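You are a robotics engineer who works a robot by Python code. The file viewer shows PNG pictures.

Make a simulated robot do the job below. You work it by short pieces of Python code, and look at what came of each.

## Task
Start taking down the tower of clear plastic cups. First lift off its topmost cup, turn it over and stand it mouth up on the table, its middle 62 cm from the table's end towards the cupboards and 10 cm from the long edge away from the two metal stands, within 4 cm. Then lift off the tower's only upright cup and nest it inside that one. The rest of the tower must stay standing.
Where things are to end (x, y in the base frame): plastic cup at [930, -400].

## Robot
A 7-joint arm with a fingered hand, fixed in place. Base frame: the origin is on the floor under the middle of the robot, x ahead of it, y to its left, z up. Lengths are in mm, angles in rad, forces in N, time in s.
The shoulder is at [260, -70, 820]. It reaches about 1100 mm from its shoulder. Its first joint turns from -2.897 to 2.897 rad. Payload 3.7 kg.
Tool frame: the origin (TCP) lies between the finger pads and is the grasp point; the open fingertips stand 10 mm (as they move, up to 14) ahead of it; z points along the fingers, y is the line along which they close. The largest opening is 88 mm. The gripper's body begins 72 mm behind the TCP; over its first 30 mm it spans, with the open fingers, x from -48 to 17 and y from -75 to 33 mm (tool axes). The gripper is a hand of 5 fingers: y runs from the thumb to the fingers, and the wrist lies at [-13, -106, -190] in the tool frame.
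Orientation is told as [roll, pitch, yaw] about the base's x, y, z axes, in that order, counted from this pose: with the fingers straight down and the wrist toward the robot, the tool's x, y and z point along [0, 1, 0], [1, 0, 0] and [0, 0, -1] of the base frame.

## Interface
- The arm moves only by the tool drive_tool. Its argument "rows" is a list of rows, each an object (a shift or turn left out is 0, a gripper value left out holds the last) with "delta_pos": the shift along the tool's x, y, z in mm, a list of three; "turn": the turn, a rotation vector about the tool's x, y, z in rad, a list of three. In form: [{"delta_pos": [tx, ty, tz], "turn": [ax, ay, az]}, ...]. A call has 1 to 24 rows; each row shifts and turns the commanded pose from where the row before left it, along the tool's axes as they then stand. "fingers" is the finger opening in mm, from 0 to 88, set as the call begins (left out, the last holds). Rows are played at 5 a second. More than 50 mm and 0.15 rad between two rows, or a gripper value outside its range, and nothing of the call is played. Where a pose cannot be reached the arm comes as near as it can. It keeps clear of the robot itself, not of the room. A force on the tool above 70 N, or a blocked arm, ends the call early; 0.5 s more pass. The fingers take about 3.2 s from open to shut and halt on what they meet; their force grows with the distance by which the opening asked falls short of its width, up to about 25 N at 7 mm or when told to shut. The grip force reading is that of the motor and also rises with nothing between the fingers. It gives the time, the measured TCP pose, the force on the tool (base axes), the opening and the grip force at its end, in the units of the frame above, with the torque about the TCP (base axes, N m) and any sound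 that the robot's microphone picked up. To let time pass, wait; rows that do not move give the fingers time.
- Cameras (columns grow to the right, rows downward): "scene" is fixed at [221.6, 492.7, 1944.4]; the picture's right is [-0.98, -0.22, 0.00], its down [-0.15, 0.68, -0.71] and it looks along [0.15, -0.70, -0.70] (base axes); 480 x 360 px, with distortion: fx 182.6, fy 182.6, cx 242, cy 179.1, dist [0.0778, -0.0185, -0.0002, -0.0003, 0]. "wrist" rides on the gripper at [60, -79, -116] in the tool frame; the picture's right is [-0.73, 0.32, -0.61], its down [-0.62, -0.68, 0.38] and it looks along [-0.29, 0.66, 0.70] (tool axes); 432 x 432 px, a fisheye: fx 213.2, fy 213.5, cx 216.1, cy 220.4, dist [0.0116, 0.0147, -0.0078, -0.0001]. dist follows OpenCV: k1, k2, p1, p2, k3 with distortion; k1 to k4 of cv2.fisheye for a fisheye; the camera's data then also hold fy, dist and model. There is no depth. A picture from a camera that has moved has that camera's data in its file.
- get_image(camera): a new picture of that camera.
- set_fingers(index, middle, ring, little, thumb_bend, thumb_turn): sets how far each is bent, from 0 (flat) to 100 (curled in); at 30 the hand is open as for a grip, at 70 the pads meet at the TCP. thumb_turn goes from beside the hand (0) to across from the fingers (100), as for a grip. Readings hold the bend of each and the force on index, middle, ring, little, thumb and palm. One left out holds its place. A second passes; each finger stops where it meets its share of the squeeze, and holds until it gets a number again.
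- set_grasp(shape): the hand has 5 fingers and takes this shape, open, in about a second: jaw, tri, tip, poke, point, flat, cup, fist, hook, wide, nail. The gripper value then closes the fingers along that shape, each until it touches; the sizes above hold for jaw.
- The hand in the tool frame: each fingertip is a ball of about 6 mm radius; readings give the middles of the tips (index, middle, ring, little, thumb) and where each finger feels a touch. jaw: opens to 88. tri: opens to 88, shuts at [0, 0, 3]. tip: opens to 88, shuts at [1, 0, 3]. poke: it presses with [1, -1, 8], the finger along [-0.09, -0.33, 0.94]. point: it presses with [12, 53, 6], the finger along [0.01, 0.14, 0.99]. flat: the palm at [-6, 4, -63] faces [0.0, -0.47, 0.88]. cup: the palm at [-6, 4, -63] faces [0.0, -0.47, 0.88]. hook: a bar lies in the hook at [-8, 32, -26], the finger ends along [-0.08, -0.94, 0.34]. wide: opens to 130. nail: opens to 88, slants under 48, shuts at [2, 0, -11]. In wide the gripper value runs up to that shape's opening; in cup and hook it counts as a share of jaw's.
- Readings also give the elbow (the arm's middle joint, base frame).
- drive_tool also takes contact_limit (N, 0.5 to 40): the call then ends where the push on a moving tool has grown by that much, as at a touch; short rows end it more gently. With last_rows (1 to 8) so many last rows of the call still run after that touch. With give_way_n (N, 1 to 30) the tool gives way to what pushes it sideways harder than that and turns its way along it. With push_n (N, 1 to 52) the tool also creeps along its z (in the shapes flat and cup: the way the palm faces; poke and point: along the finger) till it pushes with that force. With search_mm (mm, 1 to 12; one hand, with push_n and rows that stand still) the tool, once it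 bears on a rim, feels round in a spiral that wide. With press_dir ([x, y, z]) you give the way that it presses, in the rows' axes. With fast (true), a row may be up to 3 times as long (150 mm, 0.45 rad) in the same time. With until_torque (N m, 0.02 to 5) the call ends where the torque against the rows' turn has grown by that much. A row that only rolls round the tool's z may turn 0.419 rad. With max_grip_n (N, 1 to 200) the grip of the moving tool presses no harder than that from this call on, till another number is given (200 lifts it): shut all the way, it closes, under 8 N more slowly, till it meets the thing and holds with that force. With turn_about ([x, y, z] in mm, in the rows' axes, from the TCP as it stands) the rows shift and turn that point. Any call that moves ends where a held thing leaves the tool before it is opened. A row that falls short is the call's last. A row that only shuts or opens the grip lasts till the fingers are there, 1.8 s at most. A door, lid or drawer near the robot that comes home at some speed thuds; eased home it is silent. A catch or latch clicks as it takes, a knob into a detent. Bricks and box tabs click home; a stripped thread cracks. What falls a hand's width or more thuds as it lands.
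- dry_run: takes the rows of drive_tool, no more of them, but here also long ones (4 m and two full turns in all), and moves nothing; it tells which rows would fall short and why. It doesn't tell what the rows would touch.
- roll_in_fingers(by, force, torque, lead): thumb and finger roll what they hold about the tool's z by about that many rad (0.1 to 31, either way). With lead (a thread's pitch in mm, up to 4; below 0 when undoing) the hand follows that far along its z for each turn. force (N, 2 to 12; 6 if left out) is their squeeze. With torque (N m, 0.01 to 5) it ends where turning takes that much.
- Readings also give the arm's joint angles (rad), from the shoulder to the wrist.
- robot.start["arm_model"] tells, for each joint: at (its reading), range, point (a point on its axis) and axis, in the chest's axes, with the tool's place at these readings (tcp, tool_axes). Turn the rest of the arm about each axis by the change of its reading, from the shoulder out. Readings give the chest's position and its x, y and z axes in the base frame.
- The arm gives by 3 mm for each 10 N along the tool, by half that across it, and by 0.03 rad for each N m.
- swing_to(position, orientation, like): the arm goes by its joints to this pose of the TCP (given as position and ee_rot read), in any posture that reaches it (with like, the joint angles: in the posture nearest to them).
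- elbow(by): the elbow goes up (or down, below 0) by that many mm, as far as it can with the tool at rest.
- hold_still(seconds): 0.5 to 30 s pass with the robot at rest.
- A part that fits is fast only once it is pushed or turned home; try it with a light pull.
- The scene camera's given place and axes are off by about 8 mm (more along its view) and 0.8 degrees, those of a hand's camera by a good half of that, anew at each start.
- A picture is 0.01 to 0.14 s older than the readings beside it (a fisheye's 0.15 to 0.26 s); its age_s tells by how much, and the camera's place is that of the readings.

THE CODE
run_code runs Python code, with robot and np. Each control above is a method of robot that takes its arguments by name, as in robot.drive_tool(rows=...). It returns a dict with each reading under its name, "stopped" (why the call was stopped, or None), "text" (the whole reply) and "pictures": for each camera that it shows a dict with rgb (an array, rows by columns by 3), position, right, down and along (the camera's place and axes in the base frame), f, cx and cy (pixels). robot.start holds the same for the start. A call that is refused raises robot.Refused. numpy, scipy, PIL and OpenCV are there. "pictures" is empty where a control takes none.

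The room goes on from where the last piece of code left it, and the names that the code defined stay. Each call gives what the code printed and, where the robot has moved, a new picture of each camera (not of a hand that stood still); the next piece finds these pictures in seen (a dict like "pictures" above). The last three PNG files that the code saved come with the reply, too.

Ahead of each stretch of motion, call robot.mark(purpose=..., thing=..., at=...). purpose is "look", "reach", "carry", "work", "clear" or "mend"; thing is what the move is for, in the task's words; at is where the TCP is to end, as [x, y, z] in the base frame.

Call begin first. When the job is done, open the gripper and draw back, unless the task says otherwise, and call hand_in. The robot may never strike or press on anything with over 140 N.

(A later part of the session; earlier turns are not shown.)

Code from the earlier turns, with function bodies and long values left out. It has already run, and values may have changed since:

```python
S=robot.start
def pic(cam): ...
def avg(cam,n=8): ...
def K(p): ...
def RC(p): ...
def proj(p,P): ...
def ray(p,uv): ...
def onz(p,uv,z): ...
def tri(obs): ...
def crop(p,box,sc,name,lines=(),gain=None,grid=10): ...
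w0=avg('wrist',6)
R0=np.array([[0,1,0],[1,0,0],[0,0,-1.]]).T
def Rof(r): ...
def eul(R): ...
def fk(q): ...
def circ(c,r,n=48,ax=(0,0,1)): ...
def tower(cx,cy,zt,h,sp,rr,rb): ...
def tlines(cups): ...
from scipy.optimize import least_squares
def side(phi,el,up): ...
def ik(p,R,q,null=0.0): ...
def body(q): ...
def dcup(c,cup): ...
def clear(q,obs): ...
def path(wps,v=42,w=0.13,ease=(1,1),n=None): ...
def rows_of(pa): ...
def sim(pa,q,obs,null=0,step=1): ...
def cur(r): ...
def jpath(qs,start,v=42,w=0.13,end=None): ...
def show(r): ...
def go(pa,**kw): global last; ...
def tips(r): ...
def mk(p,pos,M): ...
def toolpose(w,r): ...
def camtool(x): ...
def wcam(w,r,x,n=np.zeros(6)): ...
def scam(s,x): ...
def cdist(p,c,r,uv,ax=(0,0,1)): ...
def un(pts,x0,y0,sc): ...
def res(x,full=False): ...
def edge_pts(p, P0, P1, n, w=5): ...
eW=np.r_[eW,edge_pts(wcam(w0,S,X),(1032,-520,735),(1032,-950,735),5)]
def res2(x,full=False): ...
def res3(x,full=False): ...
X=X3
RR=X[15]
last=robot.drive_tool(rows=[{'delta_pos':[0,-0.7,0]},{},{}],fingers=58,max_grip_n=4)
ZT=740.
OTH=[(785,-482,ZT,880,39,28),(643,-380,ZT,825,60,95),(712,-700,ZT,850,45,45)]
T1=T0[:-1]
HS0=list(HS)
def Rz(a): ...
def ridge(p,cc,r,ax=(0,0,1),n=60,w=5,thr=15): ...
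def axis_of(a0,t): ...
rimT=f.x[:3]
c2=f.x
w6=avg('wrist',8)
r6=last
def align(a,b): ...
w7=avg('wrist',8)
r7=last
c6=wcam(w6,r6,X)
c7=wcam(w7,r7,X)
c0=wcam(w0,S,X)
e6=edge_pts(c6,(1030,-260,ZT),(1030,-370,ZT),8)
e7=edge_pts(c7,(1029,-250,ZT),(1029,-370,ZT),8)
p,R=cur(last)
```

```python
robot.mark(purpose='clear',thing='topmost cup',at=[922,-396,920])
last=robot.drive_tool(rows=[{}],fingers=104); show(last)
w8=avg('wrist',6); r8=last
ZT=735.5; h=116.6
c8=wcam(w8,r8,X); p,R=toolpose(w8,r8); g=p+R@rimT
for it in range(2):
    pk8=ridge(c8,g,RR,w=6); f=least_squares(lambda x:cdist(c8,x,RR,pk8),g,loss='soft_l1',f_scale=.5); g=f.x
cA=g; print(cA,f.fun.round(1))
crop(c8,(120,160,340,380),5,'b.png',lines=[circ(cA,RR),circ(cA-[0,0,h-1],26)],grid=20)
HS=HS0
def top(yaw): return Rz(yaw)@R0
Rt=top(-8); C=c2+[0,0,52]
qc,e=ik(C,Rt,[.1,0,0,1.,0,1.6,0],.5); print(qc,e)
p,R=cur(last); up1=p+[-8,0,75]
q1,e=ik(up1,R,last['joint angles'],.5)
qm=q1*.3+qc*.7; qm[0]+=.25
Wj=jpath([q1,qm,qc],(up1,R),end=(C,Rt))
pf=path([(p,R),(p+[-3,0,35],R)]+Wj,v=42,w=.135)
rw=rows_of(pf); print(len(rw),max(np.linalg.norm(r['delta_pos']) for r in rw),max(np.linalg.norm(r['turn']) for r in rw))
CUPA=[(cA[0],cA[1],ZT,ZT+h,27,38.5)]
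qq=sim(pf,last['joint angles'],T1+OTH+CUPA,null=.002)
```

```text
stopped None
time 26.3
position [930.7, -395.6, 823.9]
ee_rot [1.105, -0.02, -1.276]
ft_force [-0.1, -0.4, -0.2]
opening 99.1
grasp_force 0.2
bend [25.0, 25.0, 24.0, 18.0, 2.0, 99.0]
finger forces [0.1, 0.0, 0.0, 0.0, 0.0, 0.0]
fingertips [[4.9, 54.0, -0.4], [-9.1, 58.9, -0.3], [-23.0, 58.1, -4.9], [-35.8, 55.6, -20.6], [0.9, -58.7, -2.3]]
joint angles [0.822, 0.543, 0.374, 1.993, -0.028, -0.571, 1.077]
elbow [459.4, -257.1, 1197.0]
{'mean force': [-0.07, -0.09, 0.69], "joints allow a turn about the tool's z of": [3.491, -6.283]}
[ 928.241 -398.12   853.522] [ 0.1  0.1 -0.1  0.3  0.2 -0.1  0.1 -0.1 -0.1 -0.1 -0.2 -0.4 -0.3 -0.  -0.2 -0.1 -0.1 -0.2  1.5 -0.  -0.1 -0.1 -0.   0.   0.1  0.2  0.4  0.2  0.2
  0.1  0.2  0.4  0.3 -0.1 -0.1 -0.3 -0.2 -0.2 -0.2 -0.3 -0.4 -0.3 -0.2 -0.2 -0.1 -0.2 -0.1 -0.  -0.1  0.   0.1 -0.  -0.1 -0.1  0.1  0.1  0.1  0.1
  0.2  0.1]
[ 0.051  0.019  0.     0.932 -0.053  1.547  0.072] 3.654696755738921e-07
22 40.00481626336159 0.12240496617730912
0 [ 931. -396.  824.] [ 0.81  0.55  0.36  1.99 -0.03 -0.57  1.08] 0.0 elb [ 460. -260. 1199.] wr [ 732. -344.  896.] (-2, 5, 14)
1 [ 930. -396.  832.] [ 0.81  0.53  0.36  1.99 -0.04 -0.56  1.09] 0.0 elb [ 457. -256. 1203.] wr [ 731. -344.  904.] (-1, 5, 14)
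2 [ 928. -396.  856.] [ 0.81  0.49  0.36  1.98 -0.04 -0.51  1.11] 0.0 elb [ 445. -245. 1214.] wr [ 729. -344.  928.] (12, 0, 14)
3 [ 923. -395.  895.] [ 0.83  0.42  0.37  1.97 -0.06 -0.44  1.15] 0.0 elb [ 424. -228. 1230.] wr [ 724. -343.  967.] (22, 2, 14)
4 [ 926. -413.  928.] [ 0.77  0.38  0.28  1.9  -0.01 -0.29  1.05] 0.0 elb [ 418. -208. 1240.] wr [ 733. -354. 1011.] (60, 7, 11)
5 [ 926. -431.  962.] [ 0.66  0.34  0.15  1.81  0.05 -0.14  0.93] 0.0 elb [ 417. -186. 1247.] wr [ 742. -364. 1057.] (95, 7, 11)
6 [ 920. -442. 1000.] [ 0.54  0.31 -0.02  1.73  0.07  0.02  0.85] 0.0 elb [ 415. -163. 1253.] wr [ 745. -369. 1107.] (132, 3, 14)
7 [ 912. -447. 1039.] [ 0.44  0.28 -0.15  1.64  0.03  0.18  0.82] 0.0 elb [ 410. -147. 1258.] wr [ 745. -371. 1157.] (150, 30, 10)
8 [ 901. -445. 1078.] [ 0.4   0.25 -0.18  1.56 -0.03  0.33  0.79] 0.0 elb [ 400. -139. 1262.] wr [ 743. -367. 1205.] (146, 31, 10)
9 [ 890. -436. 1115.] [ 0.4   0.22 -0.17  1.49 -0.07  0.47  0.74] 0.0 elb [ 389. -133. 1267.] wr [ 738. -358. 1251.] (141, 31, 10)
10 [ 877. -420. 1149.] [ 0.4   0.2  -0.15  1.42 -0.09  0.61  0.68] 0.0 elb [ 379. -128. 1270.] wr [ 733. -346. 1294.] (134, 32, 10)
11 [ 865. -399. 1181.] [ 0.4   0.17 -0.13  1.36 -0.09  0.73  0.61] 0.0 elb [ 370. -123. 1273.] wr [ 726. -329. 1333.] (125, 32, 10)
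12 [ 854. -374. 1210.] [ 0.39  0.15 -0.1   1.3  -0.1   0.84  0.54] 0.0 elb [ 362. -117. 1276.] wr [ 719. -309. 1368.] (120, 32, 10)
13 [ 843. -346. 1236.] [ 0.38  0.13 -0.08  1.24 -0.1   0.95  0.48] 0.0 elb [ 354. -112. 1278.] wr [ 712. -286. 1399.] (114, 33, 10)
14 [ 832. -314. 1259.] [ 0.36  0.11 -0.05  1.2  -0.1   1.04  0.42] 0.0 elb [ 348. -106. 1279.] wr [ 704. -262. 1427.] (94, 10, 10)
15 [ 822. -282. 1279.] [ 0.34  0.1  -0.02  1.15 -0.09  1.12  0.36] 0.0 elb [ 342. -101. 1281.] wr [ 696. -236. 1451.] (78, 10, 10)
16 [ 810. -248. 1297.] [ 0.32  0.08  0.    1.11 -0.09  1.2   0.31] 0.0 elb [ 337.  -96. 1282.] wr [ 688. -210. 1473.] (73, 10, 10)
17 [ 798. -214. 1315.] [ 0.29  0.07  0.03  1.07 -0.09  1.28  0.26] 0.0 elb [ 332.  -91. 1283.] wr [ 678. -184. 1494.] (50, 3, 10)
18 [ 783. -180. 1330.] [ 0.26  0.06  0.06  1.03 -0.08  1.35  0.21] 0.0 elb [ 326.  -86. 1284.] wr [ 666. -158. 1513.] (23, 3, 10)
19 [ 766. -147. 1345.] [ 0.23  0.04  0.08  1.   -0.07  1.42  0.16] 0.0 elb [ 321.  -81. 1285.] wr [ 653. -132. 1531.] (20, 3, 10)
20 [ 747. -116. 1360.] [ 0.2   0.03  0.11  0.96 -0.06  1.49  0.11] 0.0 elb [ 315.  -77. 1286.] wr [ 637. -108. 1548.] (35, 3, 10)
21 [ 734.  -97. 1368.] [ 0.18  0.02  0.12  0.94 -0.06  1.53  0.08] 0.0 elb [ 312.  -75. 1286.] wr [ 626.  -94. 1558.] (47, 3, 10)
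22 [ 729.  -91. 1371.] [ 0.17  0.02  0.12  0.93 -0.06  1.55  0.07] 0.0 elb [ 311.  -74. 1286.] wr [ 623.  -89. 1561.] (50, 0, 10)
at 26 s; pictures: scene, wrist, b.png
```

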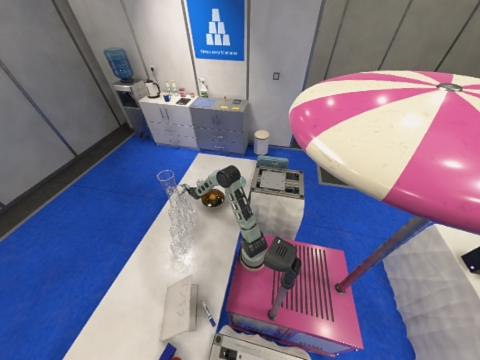

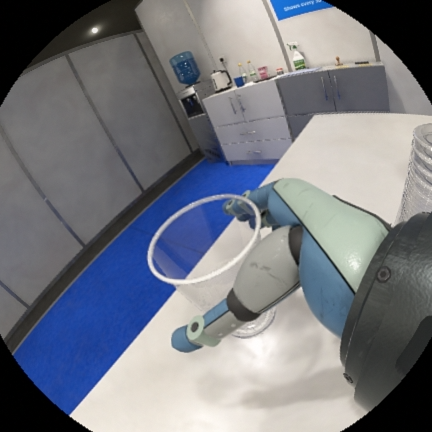

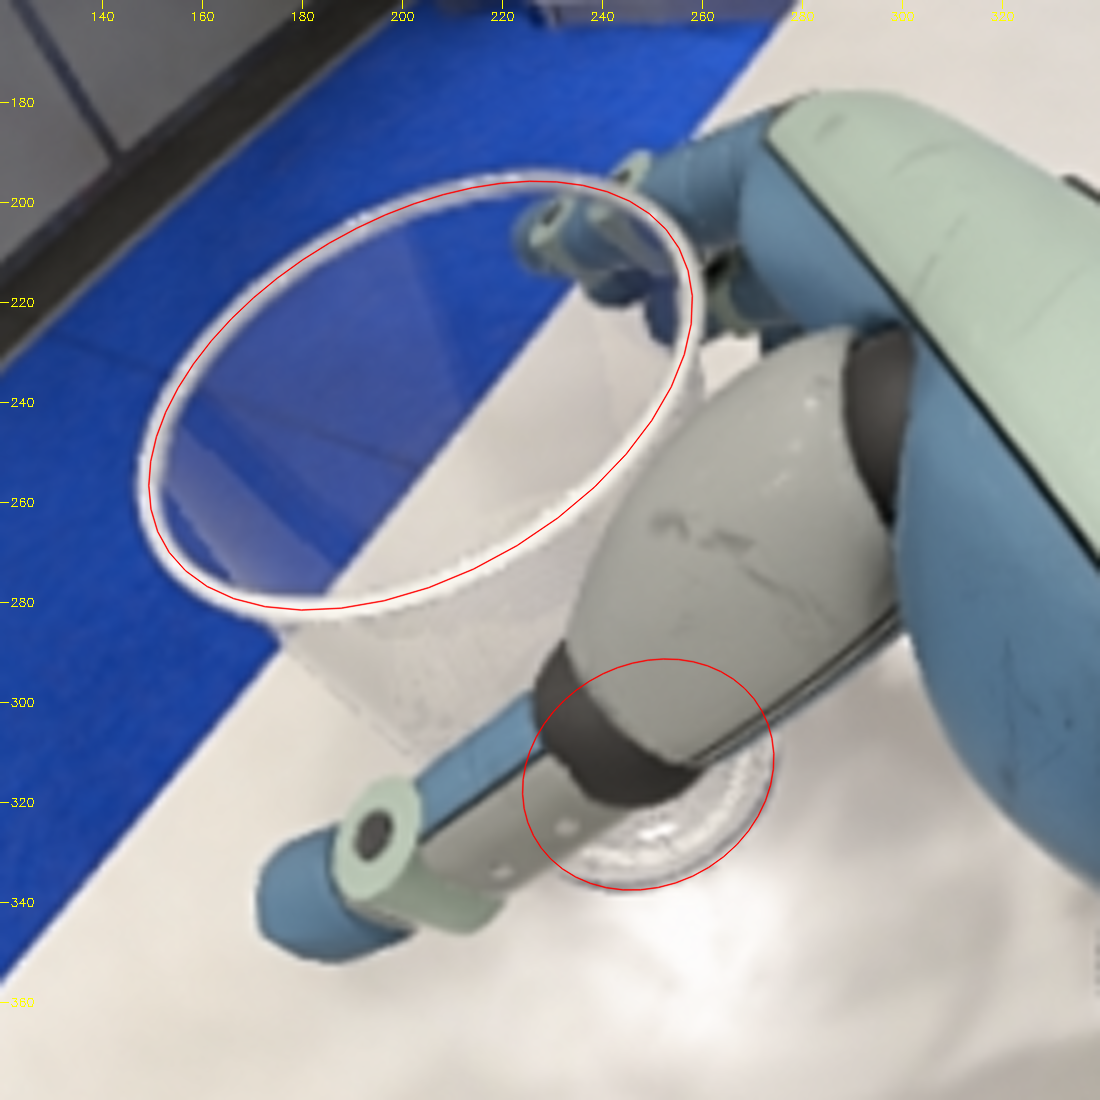

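```python
p,R=cur(last); Ub=np.array([np.cos(.297),np.sin(.297),0]); up1=p-Ub*16+[0,0,85]
pu=path([(p,R),(p-Ub*10+[0,0,22],R),(up1,R)],v=26)
q1=sim(pu,last['joint angles'],T1+OTH+CUPA)
q1,e=ik(up1,R,q1,.5)
Cv=C+[22,-60,22]; qv,e=ik(Cv,top(-12),qc,.5)
qm=q1*.35+qv*.65; qm[0]+=.14
Wj=jpath([q1,qm,qv],(up1,R))
pf=path(Wj[:-2]+[Wj[-1],(C,Rt)],v=40,w=.13)
rw=rows_of(pf); print(len(rw),max(np.linalg.norm(r['delta_pos']) for r in rw),max(np.linalg.norm(r['turn']) for r in rw))
qq=sim(pf,last['joint angles'],T1+OTH+CUPA,null=.002)
print(robot.dry_run(rows=rows_of([pu[0]]+pf))['text'])
```

```text
0 [ 931. -396.  824.] [ 0.82  0.55  0.37  1.99 -0.03 -0.57  1.07] 0.0 elb [ 459. -262. 1199.] wr [ 732. -344.  896.] (-2, 5, 14)
1 [ 929. -396.  828.] [ 0.83  0.54  0.38  2.   -0.03 -0.57  1.08] 0.0 elb [ 456. -260. 1202.] wr [ 730. -344.  900.] (0, 5, 14)
2 [ 923. -398.  842.] [ 0.84  0.51  0.38  2.   -0.04 -0.54  1.09] 0.0 elb [ 446. -255. 1209.] wr [ 724. -346.  913.] (9, 5, 14)
3 [ 917. -400.  865.] [ 0.87  0.47  0.4   2.   -0.06 -0.5   1.11] 0.0 elb [ 431. -246. 1220.] wr [ 718. -348.  937.] (16, 1, 14)
4 [ 915. -400.  889.] [ 0.88  0.43  0.41  1.99 -0.06 -0.45  1.13] 0.0 elb [ 419. -236. 1229.] wr [ 716. -349.  961.] (23, 1, 14)
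5 [ 915. -400.  904.] [ 0.89  0.41  0.42  1.98 -0.07 -0.42  1.14] 0.0 elb [ 413. -230. 1234.] wr [ 716. -348.  976.] (34, 1, 14)
6 [ 915. -400.  909.] [ 0.89  0.4   0.42  1.97 -0.07 -0.41  1.14] 0.0 elb [ 411. -228. 1235.] wr [ 717. -348.  981.] (38, 1, 14)
21 39.65552264554268 0.12044275553758363
0 [ 915. -400.  909.] [ 0.88  0.4   0.41  1.97 -0.07 -0.41  1.15] 0.0 elb [ 411. -227. 1235.] wr [ 717. -348.  981.] (38, 1, 14)
1 [ 918. -405.  915.] [ 0.86  0.39  0.38  1.95 -0.06 -0.38  1.13] 0.0 elb [ 412. -222. 1237.] wr [ 720. -351.  990.] (45, 7, 11)
2 [ 924. -417.  935.] [ 0.8   0.37  0.31  1.89 -0.02 -0.29  1.06] 0.0 elb [ 414. -210. 1241.] wr [ 731. -358. 1016.] (63, 7, 11)
3 [ 931. -434.  970.] [ 0.67  0.34  0.15  1.79  0.05 -0.13  0.93] 0.0 elb [ 418. -188. 1246.] wr [ 746. -367. 1063.] (102, 7, 11)
4 [ 933. -444. 1008.] [ 0.52  0.32 -0.04  1.69  0.09  0.03  0.84] 0.0 elb [ 423. -165. 1250.] wr [ 756. -372. 1112.] (138, 32, 7)
5 [ 931. -449. 1047.] [ 0.41  0.31 -0.17  1.59  0.05  0.19  0.82] 0.0 elb [ 424. -149. 1252.] wr [ 763. -372. 1162.] (142, 30, 10)
6 [ 926. -446. 1086.] [ 0.38  0.29 -0.2   1.49 -0.01  0.35  0.79] 0.0 elb [ 419. -143. 1255.] wr [ 765. -368. 1211.] (135, 30, 10)
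7 [ 919. -436. 1124.] [ 0.38  0.28 -0.19  1.4  -0.05  0.49  0.74] 0.0 elb [ 413. -139. 1258.] wr [ 765. -360. 1258.] (130, 31, 10)
8 [ 910. -421. 1160.] [ 0.38  0.26 -0.16  1.31 -0.07  0.63  0.68] 0.0 elb [ 407. -136. 1261.] wr [ 762. -348. 1302.] (122, 31, 10)
9 [ 900. -401. 1192.] [ 0.38  0.25 -0.14  1.24 -0.07  0.76  0.61] 0.0 elb [ 401. -133. 1263.] wr [ 758. -332. 1342.] (115, 31, 10)
10 [ 890. -377. 1222.] [ 0.38  0.23 -0.11  1.16 -0.08  0.88  0.54] 0.0 elb [ 396. -130. 1265.] wr [ 752. -314. 1378.] (110, 32, 10)
11 [ 878. -351. 1250.] [ 0.37  0.22 -0.08  1.1  -0.08  0.99  0.47] 0.0 elb [ 392. -126. 1267.] wr [ 744. -294. 1411.] (107, 32, 10)
12 [ 866. -323. 1275.] [ 0.36  0.21 -0.06  1.03 -0.07  1.1   0.4 ] 0.0 elb [ 389. -121. 1268.] wr [ 735. -272. 1441.] (109, 32, 10)
13 [ 852. -294. 1298.] [ 0.35  0.2  -0.03  0.97 -0.07  1.2   0.34] 0.0 elb [ 385. -117. 1270.] wr [ 725. -250. 1469.] (108, 10, 10)
14 [ 836. -264. 1319.] [ 0.33  0.19 -0.01  0.92 -0.06  1.29  0.28] 0.0 elb [ 382. -112. 1271.] wr [ 713. -227. 1494.] (104, 10, 10)
15 [ 819. -235. 1339.] [ 0.31  0.18  0.02  0.86 -0.06  1.38  0.22] 0.0 elb [ 379. -108. 1272.] wr [ 699. -205. 1519.] (77, 3, 10)
16 [ 798. -209. 1361.] [ 0.29  0.18  0.04  0.78 -0.05  1.49  0.14] 0.0 elb [ 380. -105. 1272.] wr [ 683. -187. 1545.] (65, 3, 10)
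17 [ 775. -184. 1382.] [ 0.27  0.18  0.06  0.69 -0.04  1.6   0.07] 0.0 elb [ 382. -102. 1272.] wr [ 665. -168. 1569.] (68, 3, 10)
18 [ 753. -154. 1393.] [ 0.24  0.16  0.08  0.68 -0.04  1.66  0.03] 0.0 elb [ 371.  -94. 1275.] wr [ 646. -144. 1583.] (73, 3, 10)
19 [ 738. -119. 1384.] [ 0.2   0.08  0.1   0.82 -0.05  1.61  0.05] 0.0 elb [ 337.  -82. 1283.] wr [ 631. -113. 1574.] (62, 3, 10)
20 [ 731.  -98. 1375.] [ 0.17  0.03  0.11  0.9  -0.06  1.56  0.07] 0.0 elb [ 317.  -76. 1286.] wr [ 625.  -95. 1564.] (54, 0, 10)
21 [ 729.  -91. 1371.] [ 0.16  0.02  0.12  0.93 -0.06  1.55  0.07] 0.0 elb [ 311.  -74. 1286.] wr [ 623.  -89. 1561.] (50, 0, 10)
every row is in reach
fingertips at the last pose, as now bent (base frame): [[785.0, -92.0, 1370.0], [788.0, -107.0, 1371.0], [786.0, -121.0, 1374.0], [781.0, -133.0, 1392.0], [674.0, -82.0, 1374.0]]
at 26 s; pictures: scene, wrist
```

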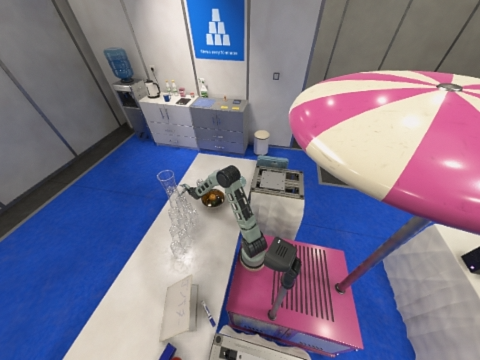

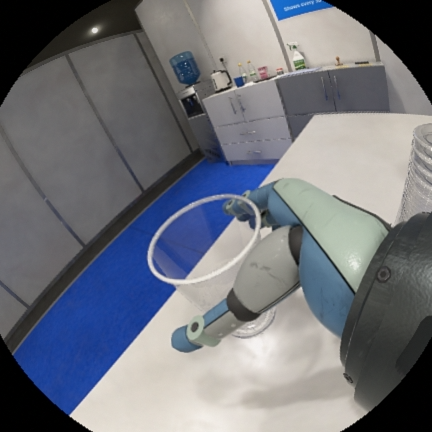

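```python
go(pu)
w9=avg('wrist',4); r9=last
assert last['stopped'] is None
robot.mark(purpose='reach',thing='upright cup',at=c2.round().tolist())
C=c2+[0,0,42]
pf=path([cur(last)]+Wj[1:-2]+[(Wj[-1][0]-[0,0,8],Wj[-1][1]),(C,Rt)],v=38,w=.13)
go(pf,fingers=106)
s10=avg('scene',8); w10=avg('wrist',8); r10=last
crop(wcam(w10,r10,X),(0,0,432,432),3,'b.png',lines=[circ(c2,RR),circ(c2-[0,0,h-1],26)]+tips(r10),grid=20)
crop(scam(s10,X),(135,110,255,220),9,'a.png',lines=[circ(c2,RR),circ(cA,RR)]+tips(r10))
```

```text
stopped None
time 27.7
position [915.9, -399.2, 908.1]
ee_rot [1.097, -0.022, -1.268]
ft_force [0.8, -0.1, 0.4]
opening 98.4
grasp_force 0.2
bend [25.0, 25.0, 24.0, 18.0, 2.0, 98.0]
finger forces [0.0, 0.0, 0.0, 0.0, 0.1, 0.0]
fingertips [[4.9, 54.0, -0.4], [-9.1, 58.9, -0.3], [-23.0, 58.1, -4.9], [-35.8, 55.6, -20.6], [0.9, -58.7, -2.3]]
joint angles [0.888, 0.398, 0.419, 1.967, -0.072, -0.398, 1.138]
elbow [410.2, -227.6, 1237.4]
{"joints allow a turn about the tool's z of": [3.316, -6.283]}
err [ 0.499  1.082 -0.8  ] [-0.004  0.007  0.008]
stopped None
time 32.6
position [729.6, -91.3, 1360.8]
ee_rot [-0.002, 0.002, -0.146]
ft_force [-0.4, -0.1, 0.0]
opening 101.8
grasp_force 0.1
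bend [24.0, 24.0, 23.0, 18.0, 0.0, 100.0]
finger forces [0.0, 0.1, 0.1, 0.1, 0.0, 0.0]
fingertips [[5.9, 56.1, 0.3], [-8.9, 59.9, -2.3], [-22.7, 59.2, -5.4], [-35.8, 55.6, -20.6], [0.4, -59.0, -4.2]]
joint angles [0.138, 0.0, 0.091, 0.979, -0.063, 1.517, 0.079]
elbow [302.3, -73.5, 1285.4]
{"joints allow a turn about the tool's z of": [1.047, -1.222]}
err [ 0.346 -0.072 -0.201] [-0.002  0.002 -0.006]
at 33 s; pictures: scene, wrist, b.png, a.png
```

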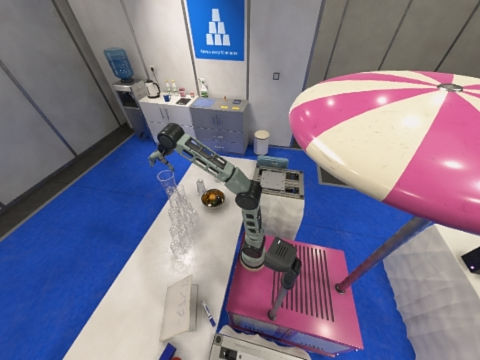

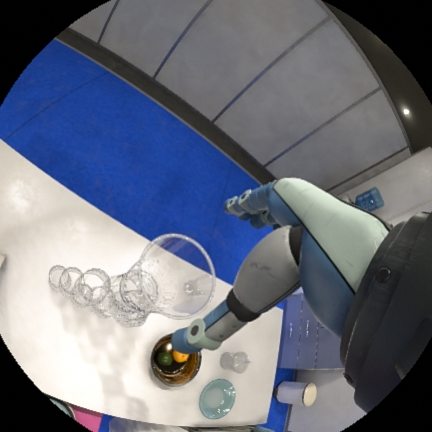

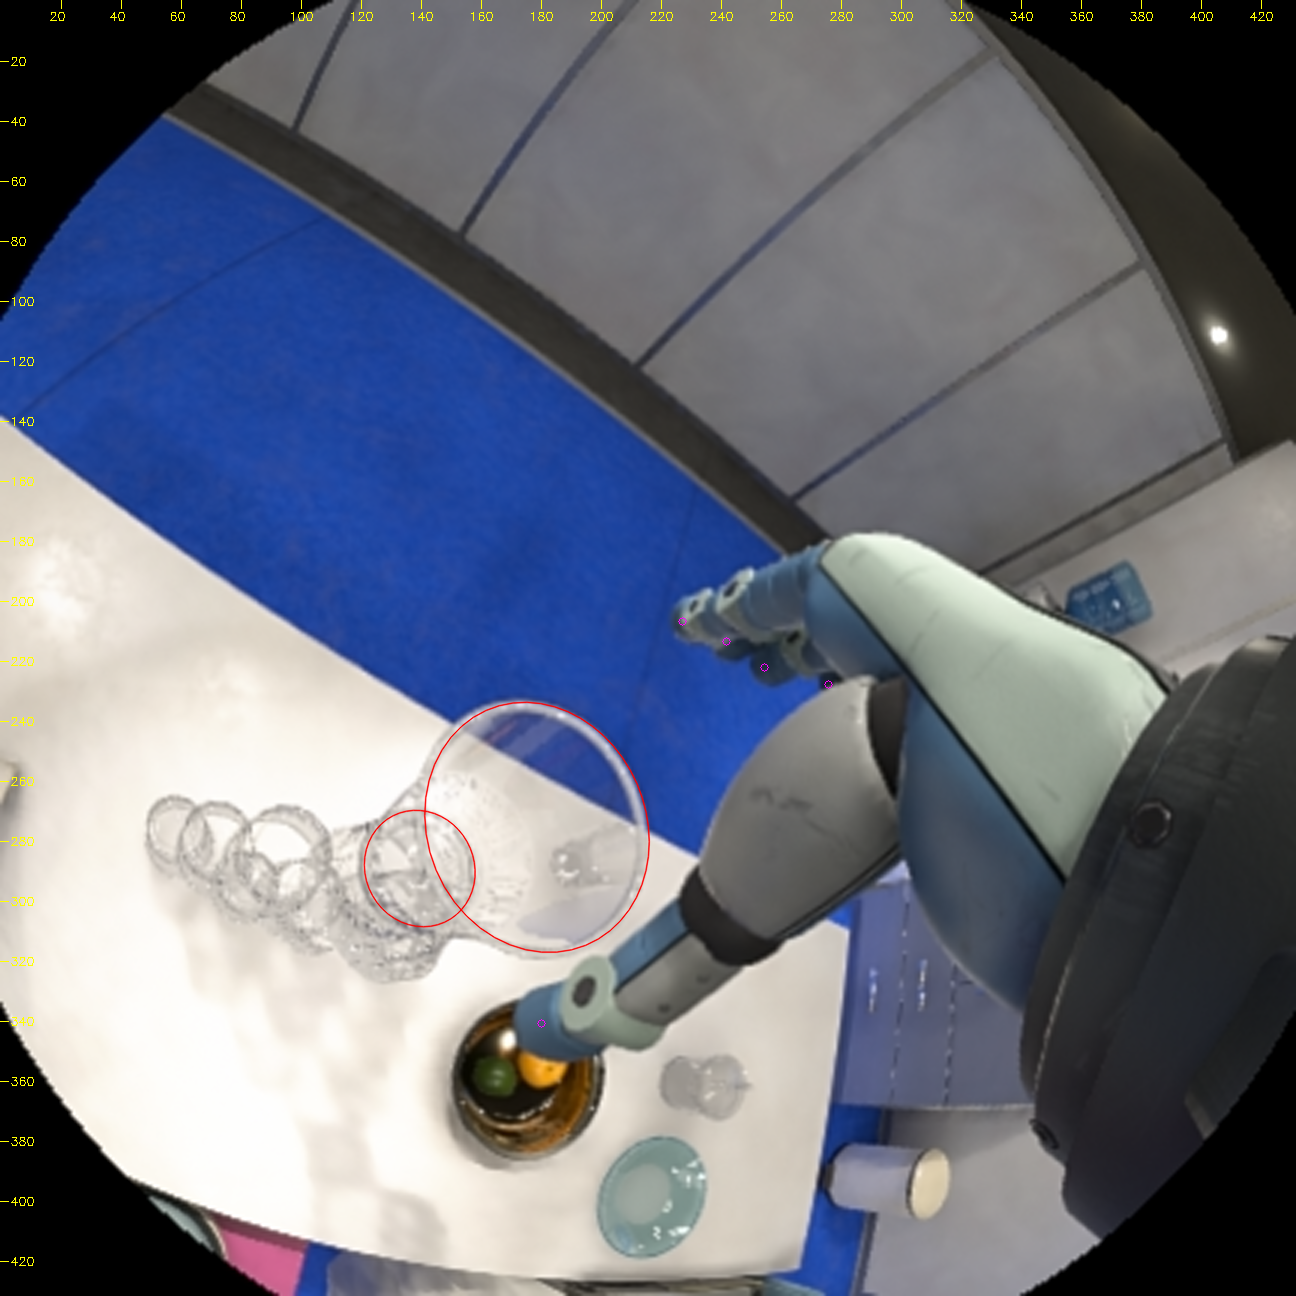

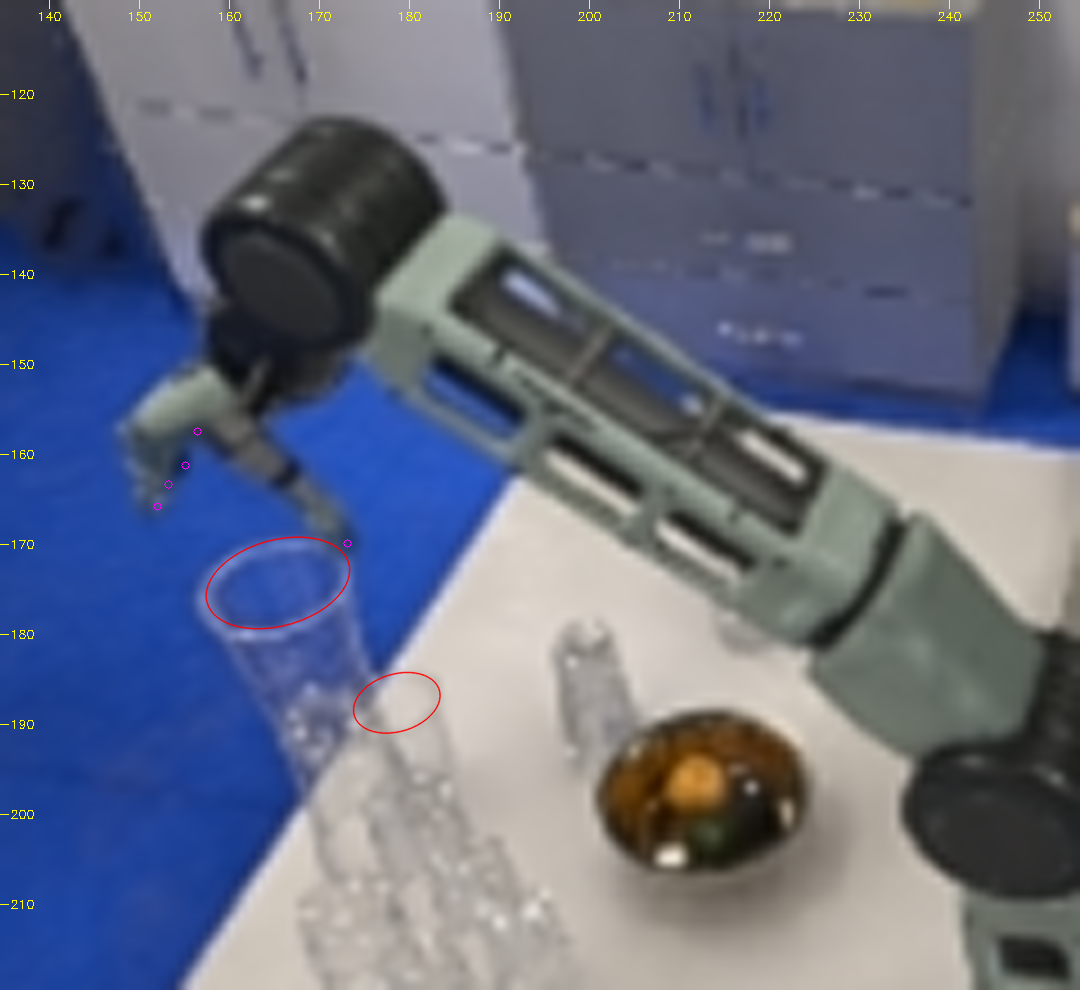

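```python
w10=avg('wrist',16)
crop(w10,(115,220,230,335),10,'a.png',gain=(120,255))
crop(w7,(385,110,432,230),10,'b.png')
```

```text
at 33 s; pictures: a.png, b.png
```

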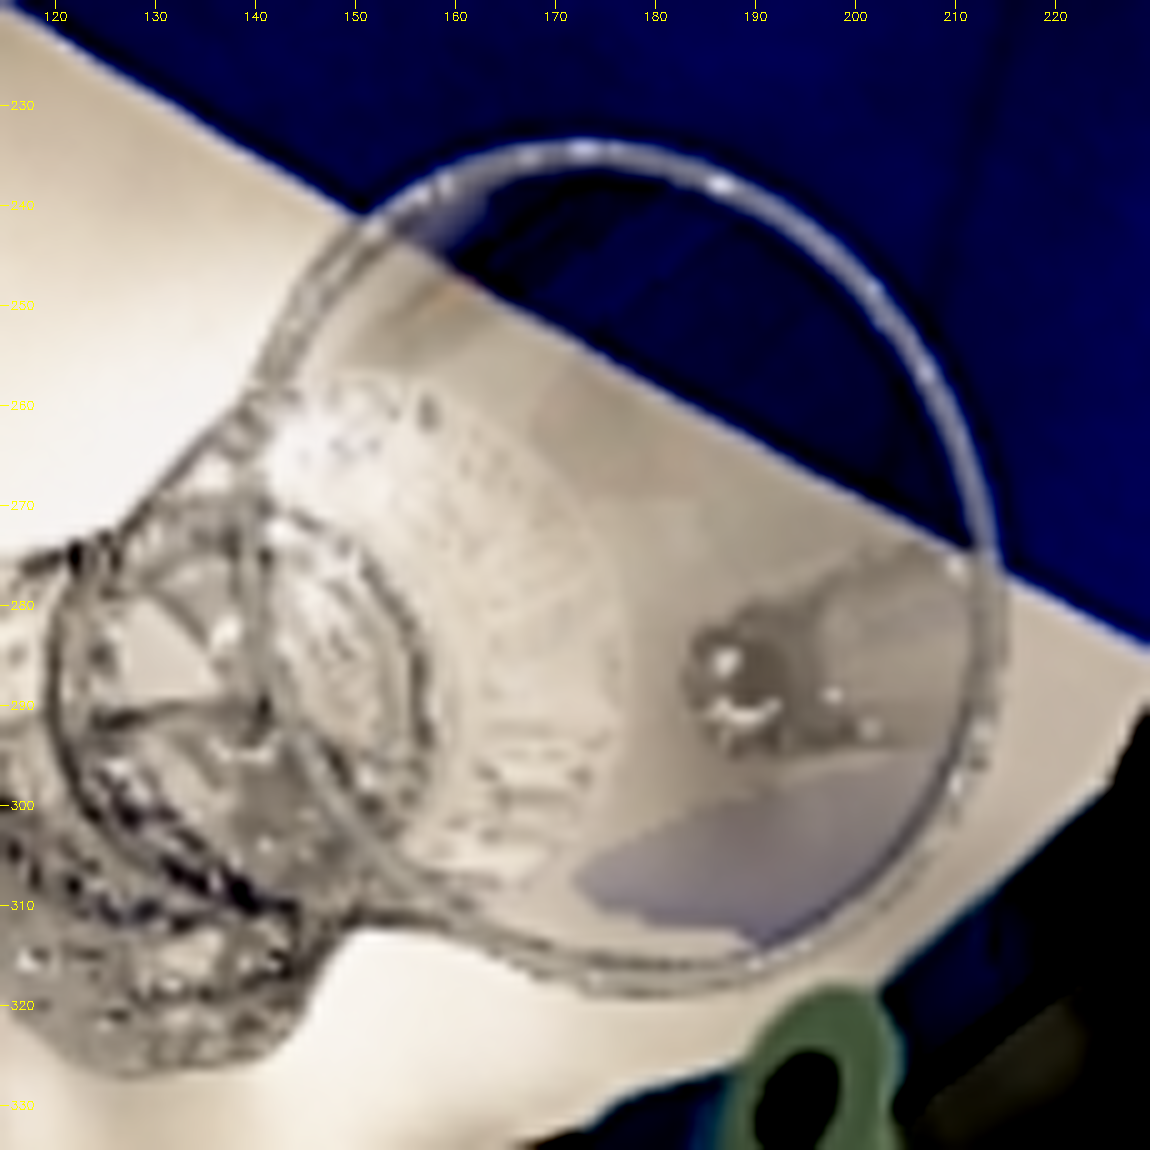

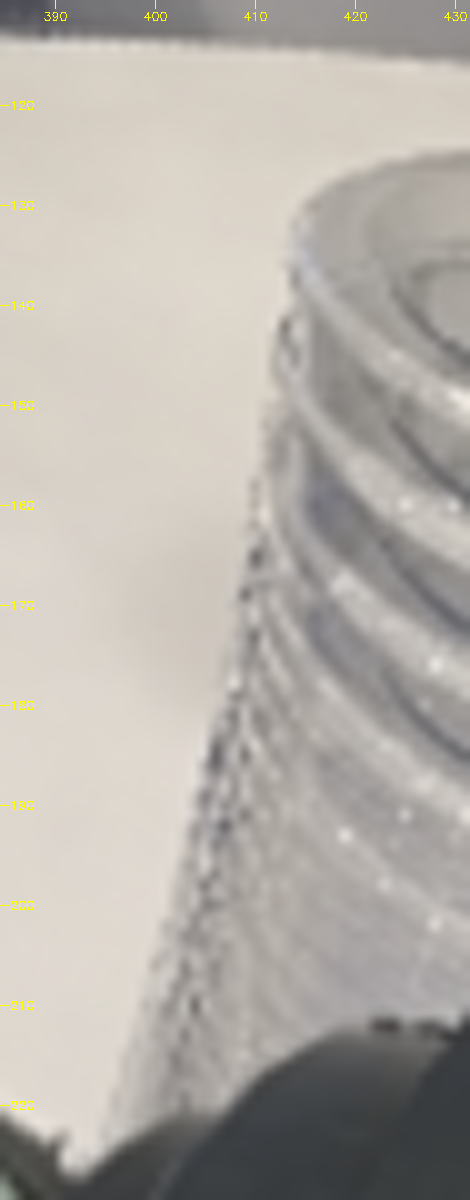

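```python
rim10=un([(583,149),(720,184),(805,228),(872,289),(926,372),(968,480),(988,620),(981,725),(958,788),(895,885),(800,950),(660,978),(530,962),(420,897),(300,760),(260,650),(251,540),(275,370),(330,268),(372,226),(445,185),(528,156)],115,220,10)
cw=wcam(w10,r10,X); f=least_squares(lambda x:cdist(cw,x,RR,rim10),c2,loss='soft_l1',f_scale=.5); c3=f.x; print(c3,c2,f.fun.round(1))
p,R=toolpose(w10,r10); print(p,R.T@(c3-p))
r=ray(c7,[(428,147.5),(428,161.5),(428,175.7),(428,188.5),(428,201.5)]); print('pitch',np.diff(r[:,2]/np.hypot(r[:,0],r[:,1]))*(np.hypot(*(c7['position'][:2]-[780,-488]))-25))
```

```text
[ 728.104  -90.343 1317.315] [ 729.254  -91.228 1319.001] [ 0.3 -0.2  0.3  0.3 -0.1 -0.6 -0.5  0.2  0.2  0.3 -0.1 -0.6  0.2  0.   0.4  0.  -0.7 -0.2  0.2  0.2 -0.3  0. ]
[ 729.887  -91.856 1361.831] [ 1.354 -1.903 44.516]
pitch [-8.433 -8.965 -8.49  -9.073]
at 33 s; pictures: none, as the robot has not moved
```

```python
p,R=toolpose(w10,r10)
G2=c3+[0,0,.5]-R@np.array([-2,1.3,-5])
pg=path([(p,R),(G2,R)],v=14); print(len(pg))
go(pg,fingers=98)
w11=avg('wrist',12); r11=last
crop(wcam(w11,r11,X),(120,170,290,340),7,'a.png',lines=[circ(c3,RR)]+tips(r11))
crop(w11,(140,185,270,315),9,'b.png',gain=(60,255))
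```

```text
7
stopped None
time 34.2
position [726.2, -87.7, 1313.0]
ee_rot [-0.002, 0.002, -0.146]
ft_force [-0.1, 0.0, -0.5]
opening 94.0
grasp_force 0.0
bend [28.0, 27.0, 26.0, 23.0, 19.0, 97.0]
finger forces [0.0, 0.1, 0.0, 0.1, 0.1, 0.0]
fingertips [[5.5, 50.7, 2.1], [-8.7, 54.3, 0.8], [-23.7, 54.9, -1.9], [-36.1, 52.2, -19.0], [-0.2, -55.7, -0.8]]
joint angles [0.138, -0.082, 0.086, 1.208, -0.054, 1.37, 0.086]
elbow [264.9, -65.4, 1287.7]
{"joints allow a turn about the tool's z of": [1.222, -1.571]}
err [-0.896  0.487  0.188] [ 0.001  0.    -0.001]
at 34 s; pictures: scene, wrist, a.png, b.png
```

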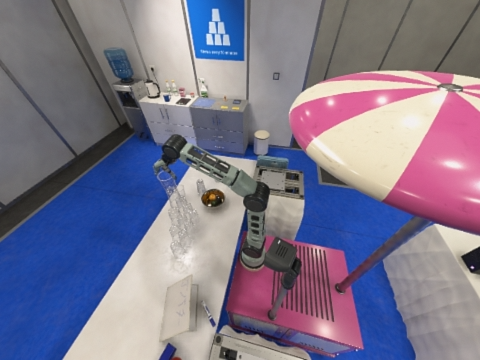

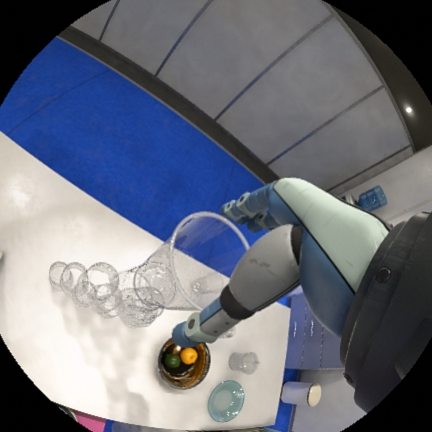

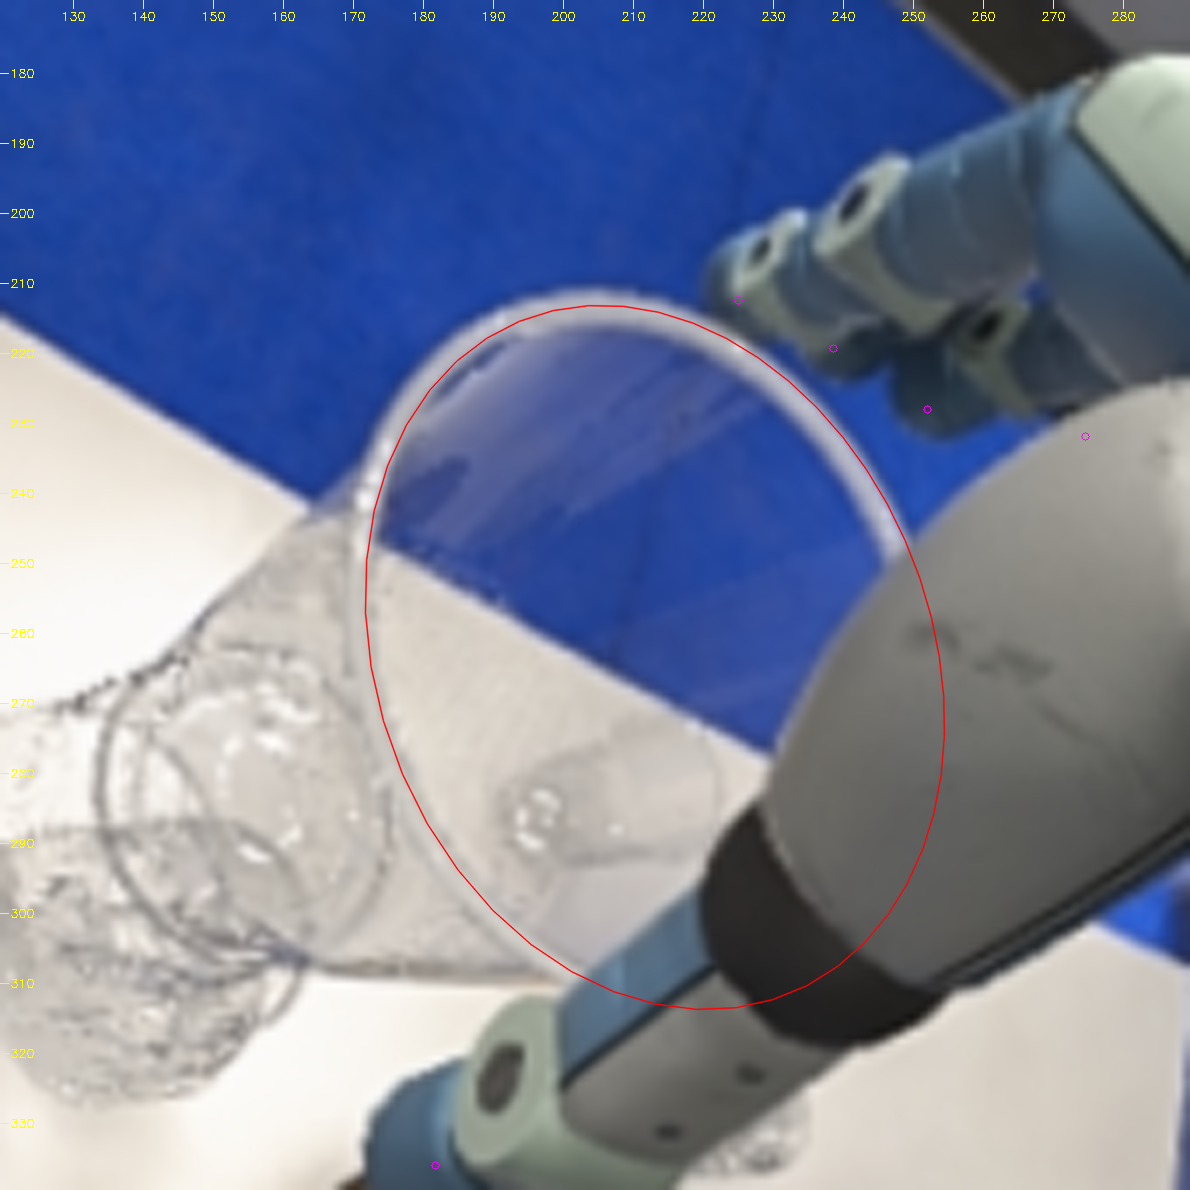

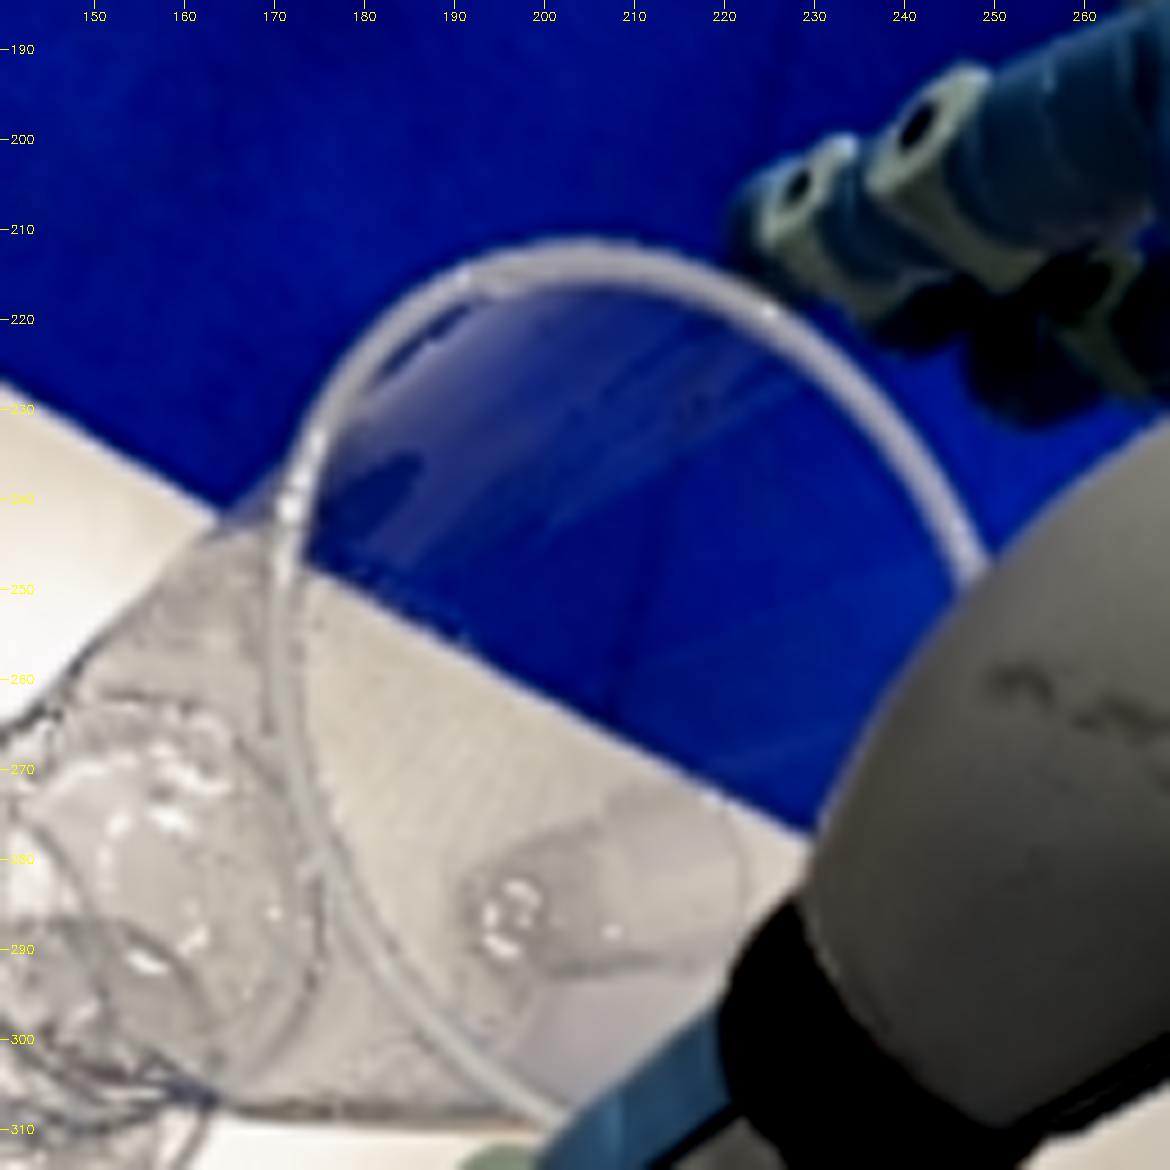

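```python
rim11=un([(965,555),(900,445),(840,372),(770,313),(680,274),(590,260),(500,270),(420,310),(360,372),(318,443),(290,510),(283,640),(295,760),(325,862),(380,960),(460,1050),(540,1110)],140,185,9)
cw=wcam(w11,r11,X); f=least_squares(lambda x:cdist(cw,x,RR,rim11),c3,loss='soft_l1',f_scale=.5); c4=f.x
p,R=toolpose(w11,r11); d=R.T@(c4-p); print(c4,d,f.fun.round(1))
if abs(d[0]+2)<2.5 and abs(d[1]-.5)<2 and abs(d[2]+5)<2.5:
    last=robot.drive_tool(rows=[{},{},{}],fingers=66,max_grip_n=4); show(last)
    w12=avg('wrist',10); r12=last
    crop(wcam(w12,r12,X),(120,170,290,340),7,'a.png',lines=[circ(c4,RR),circ(c4-[0,0,h-9],27.5)]+tips(r12))
```

```text
[ 728.414  -90.07  1315.881] [-2.353  2.371 -1.913] [-0.4 -0.4  0.1  0.5  0.1 -0.   0.2  0.1 -0.2 -0.2  0.3 -0.6 -0.2  0.2  0.2 -0.   0.1]
at 34 s; pictures: none, as the robot has not moved
```

```python
last=robot.drive_tool(rows=[{'delta_pos':[0,0.5,2.0]},{},{}],fingers=66,max_grip_n=4); show(last)
w12=avg('wrist',10); r12=last
crop(wcam(w12,r12,X),(120,170,290,340),7,'a.png',lines=[circ(c4,RR),circ(c4-[0,0,h-9],27.5)]+tips(r12))
```

```text
stopped None
time 35.3
position [727.9, -88.3, 1309.9]
ee_rot [-0.002, 0.002, -0.146]
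ft_force [0.1, -0.3, 1.1]
opening 70.6
grasp_force 4.1
bend [40.0, 41.0, 40.0, 40.0, 35.0, 98.0]
finger forces [2.1, 0.4, 0.1, 0.0, 2.7, 0.0]
fingertips [[4.7, 38.6, 3.0], [-9.0, 38.2, 3.1], [-22.9, 39.6, -0.3], [-35.1, 39.9, -12.6], [0.1, -45.6, 2.1]]
joint angles [0.138, -0.084, 0.086, 1.216, -0.052, 1.363, 0.086]
elbow [261.5, -66.9, 1288.6]
{'mean force': [0.17, -0.16, 0.2], 'touch': [[5.4, 35.6, -6.8], [-7.8, 32.8, 2.7], None, None, [0.2, -39.9, -5.2]], "joints allow a turn about the tool's z of": [1.222, -1.571]}
at 35 s; pictures: scene, wrist, a.png
```

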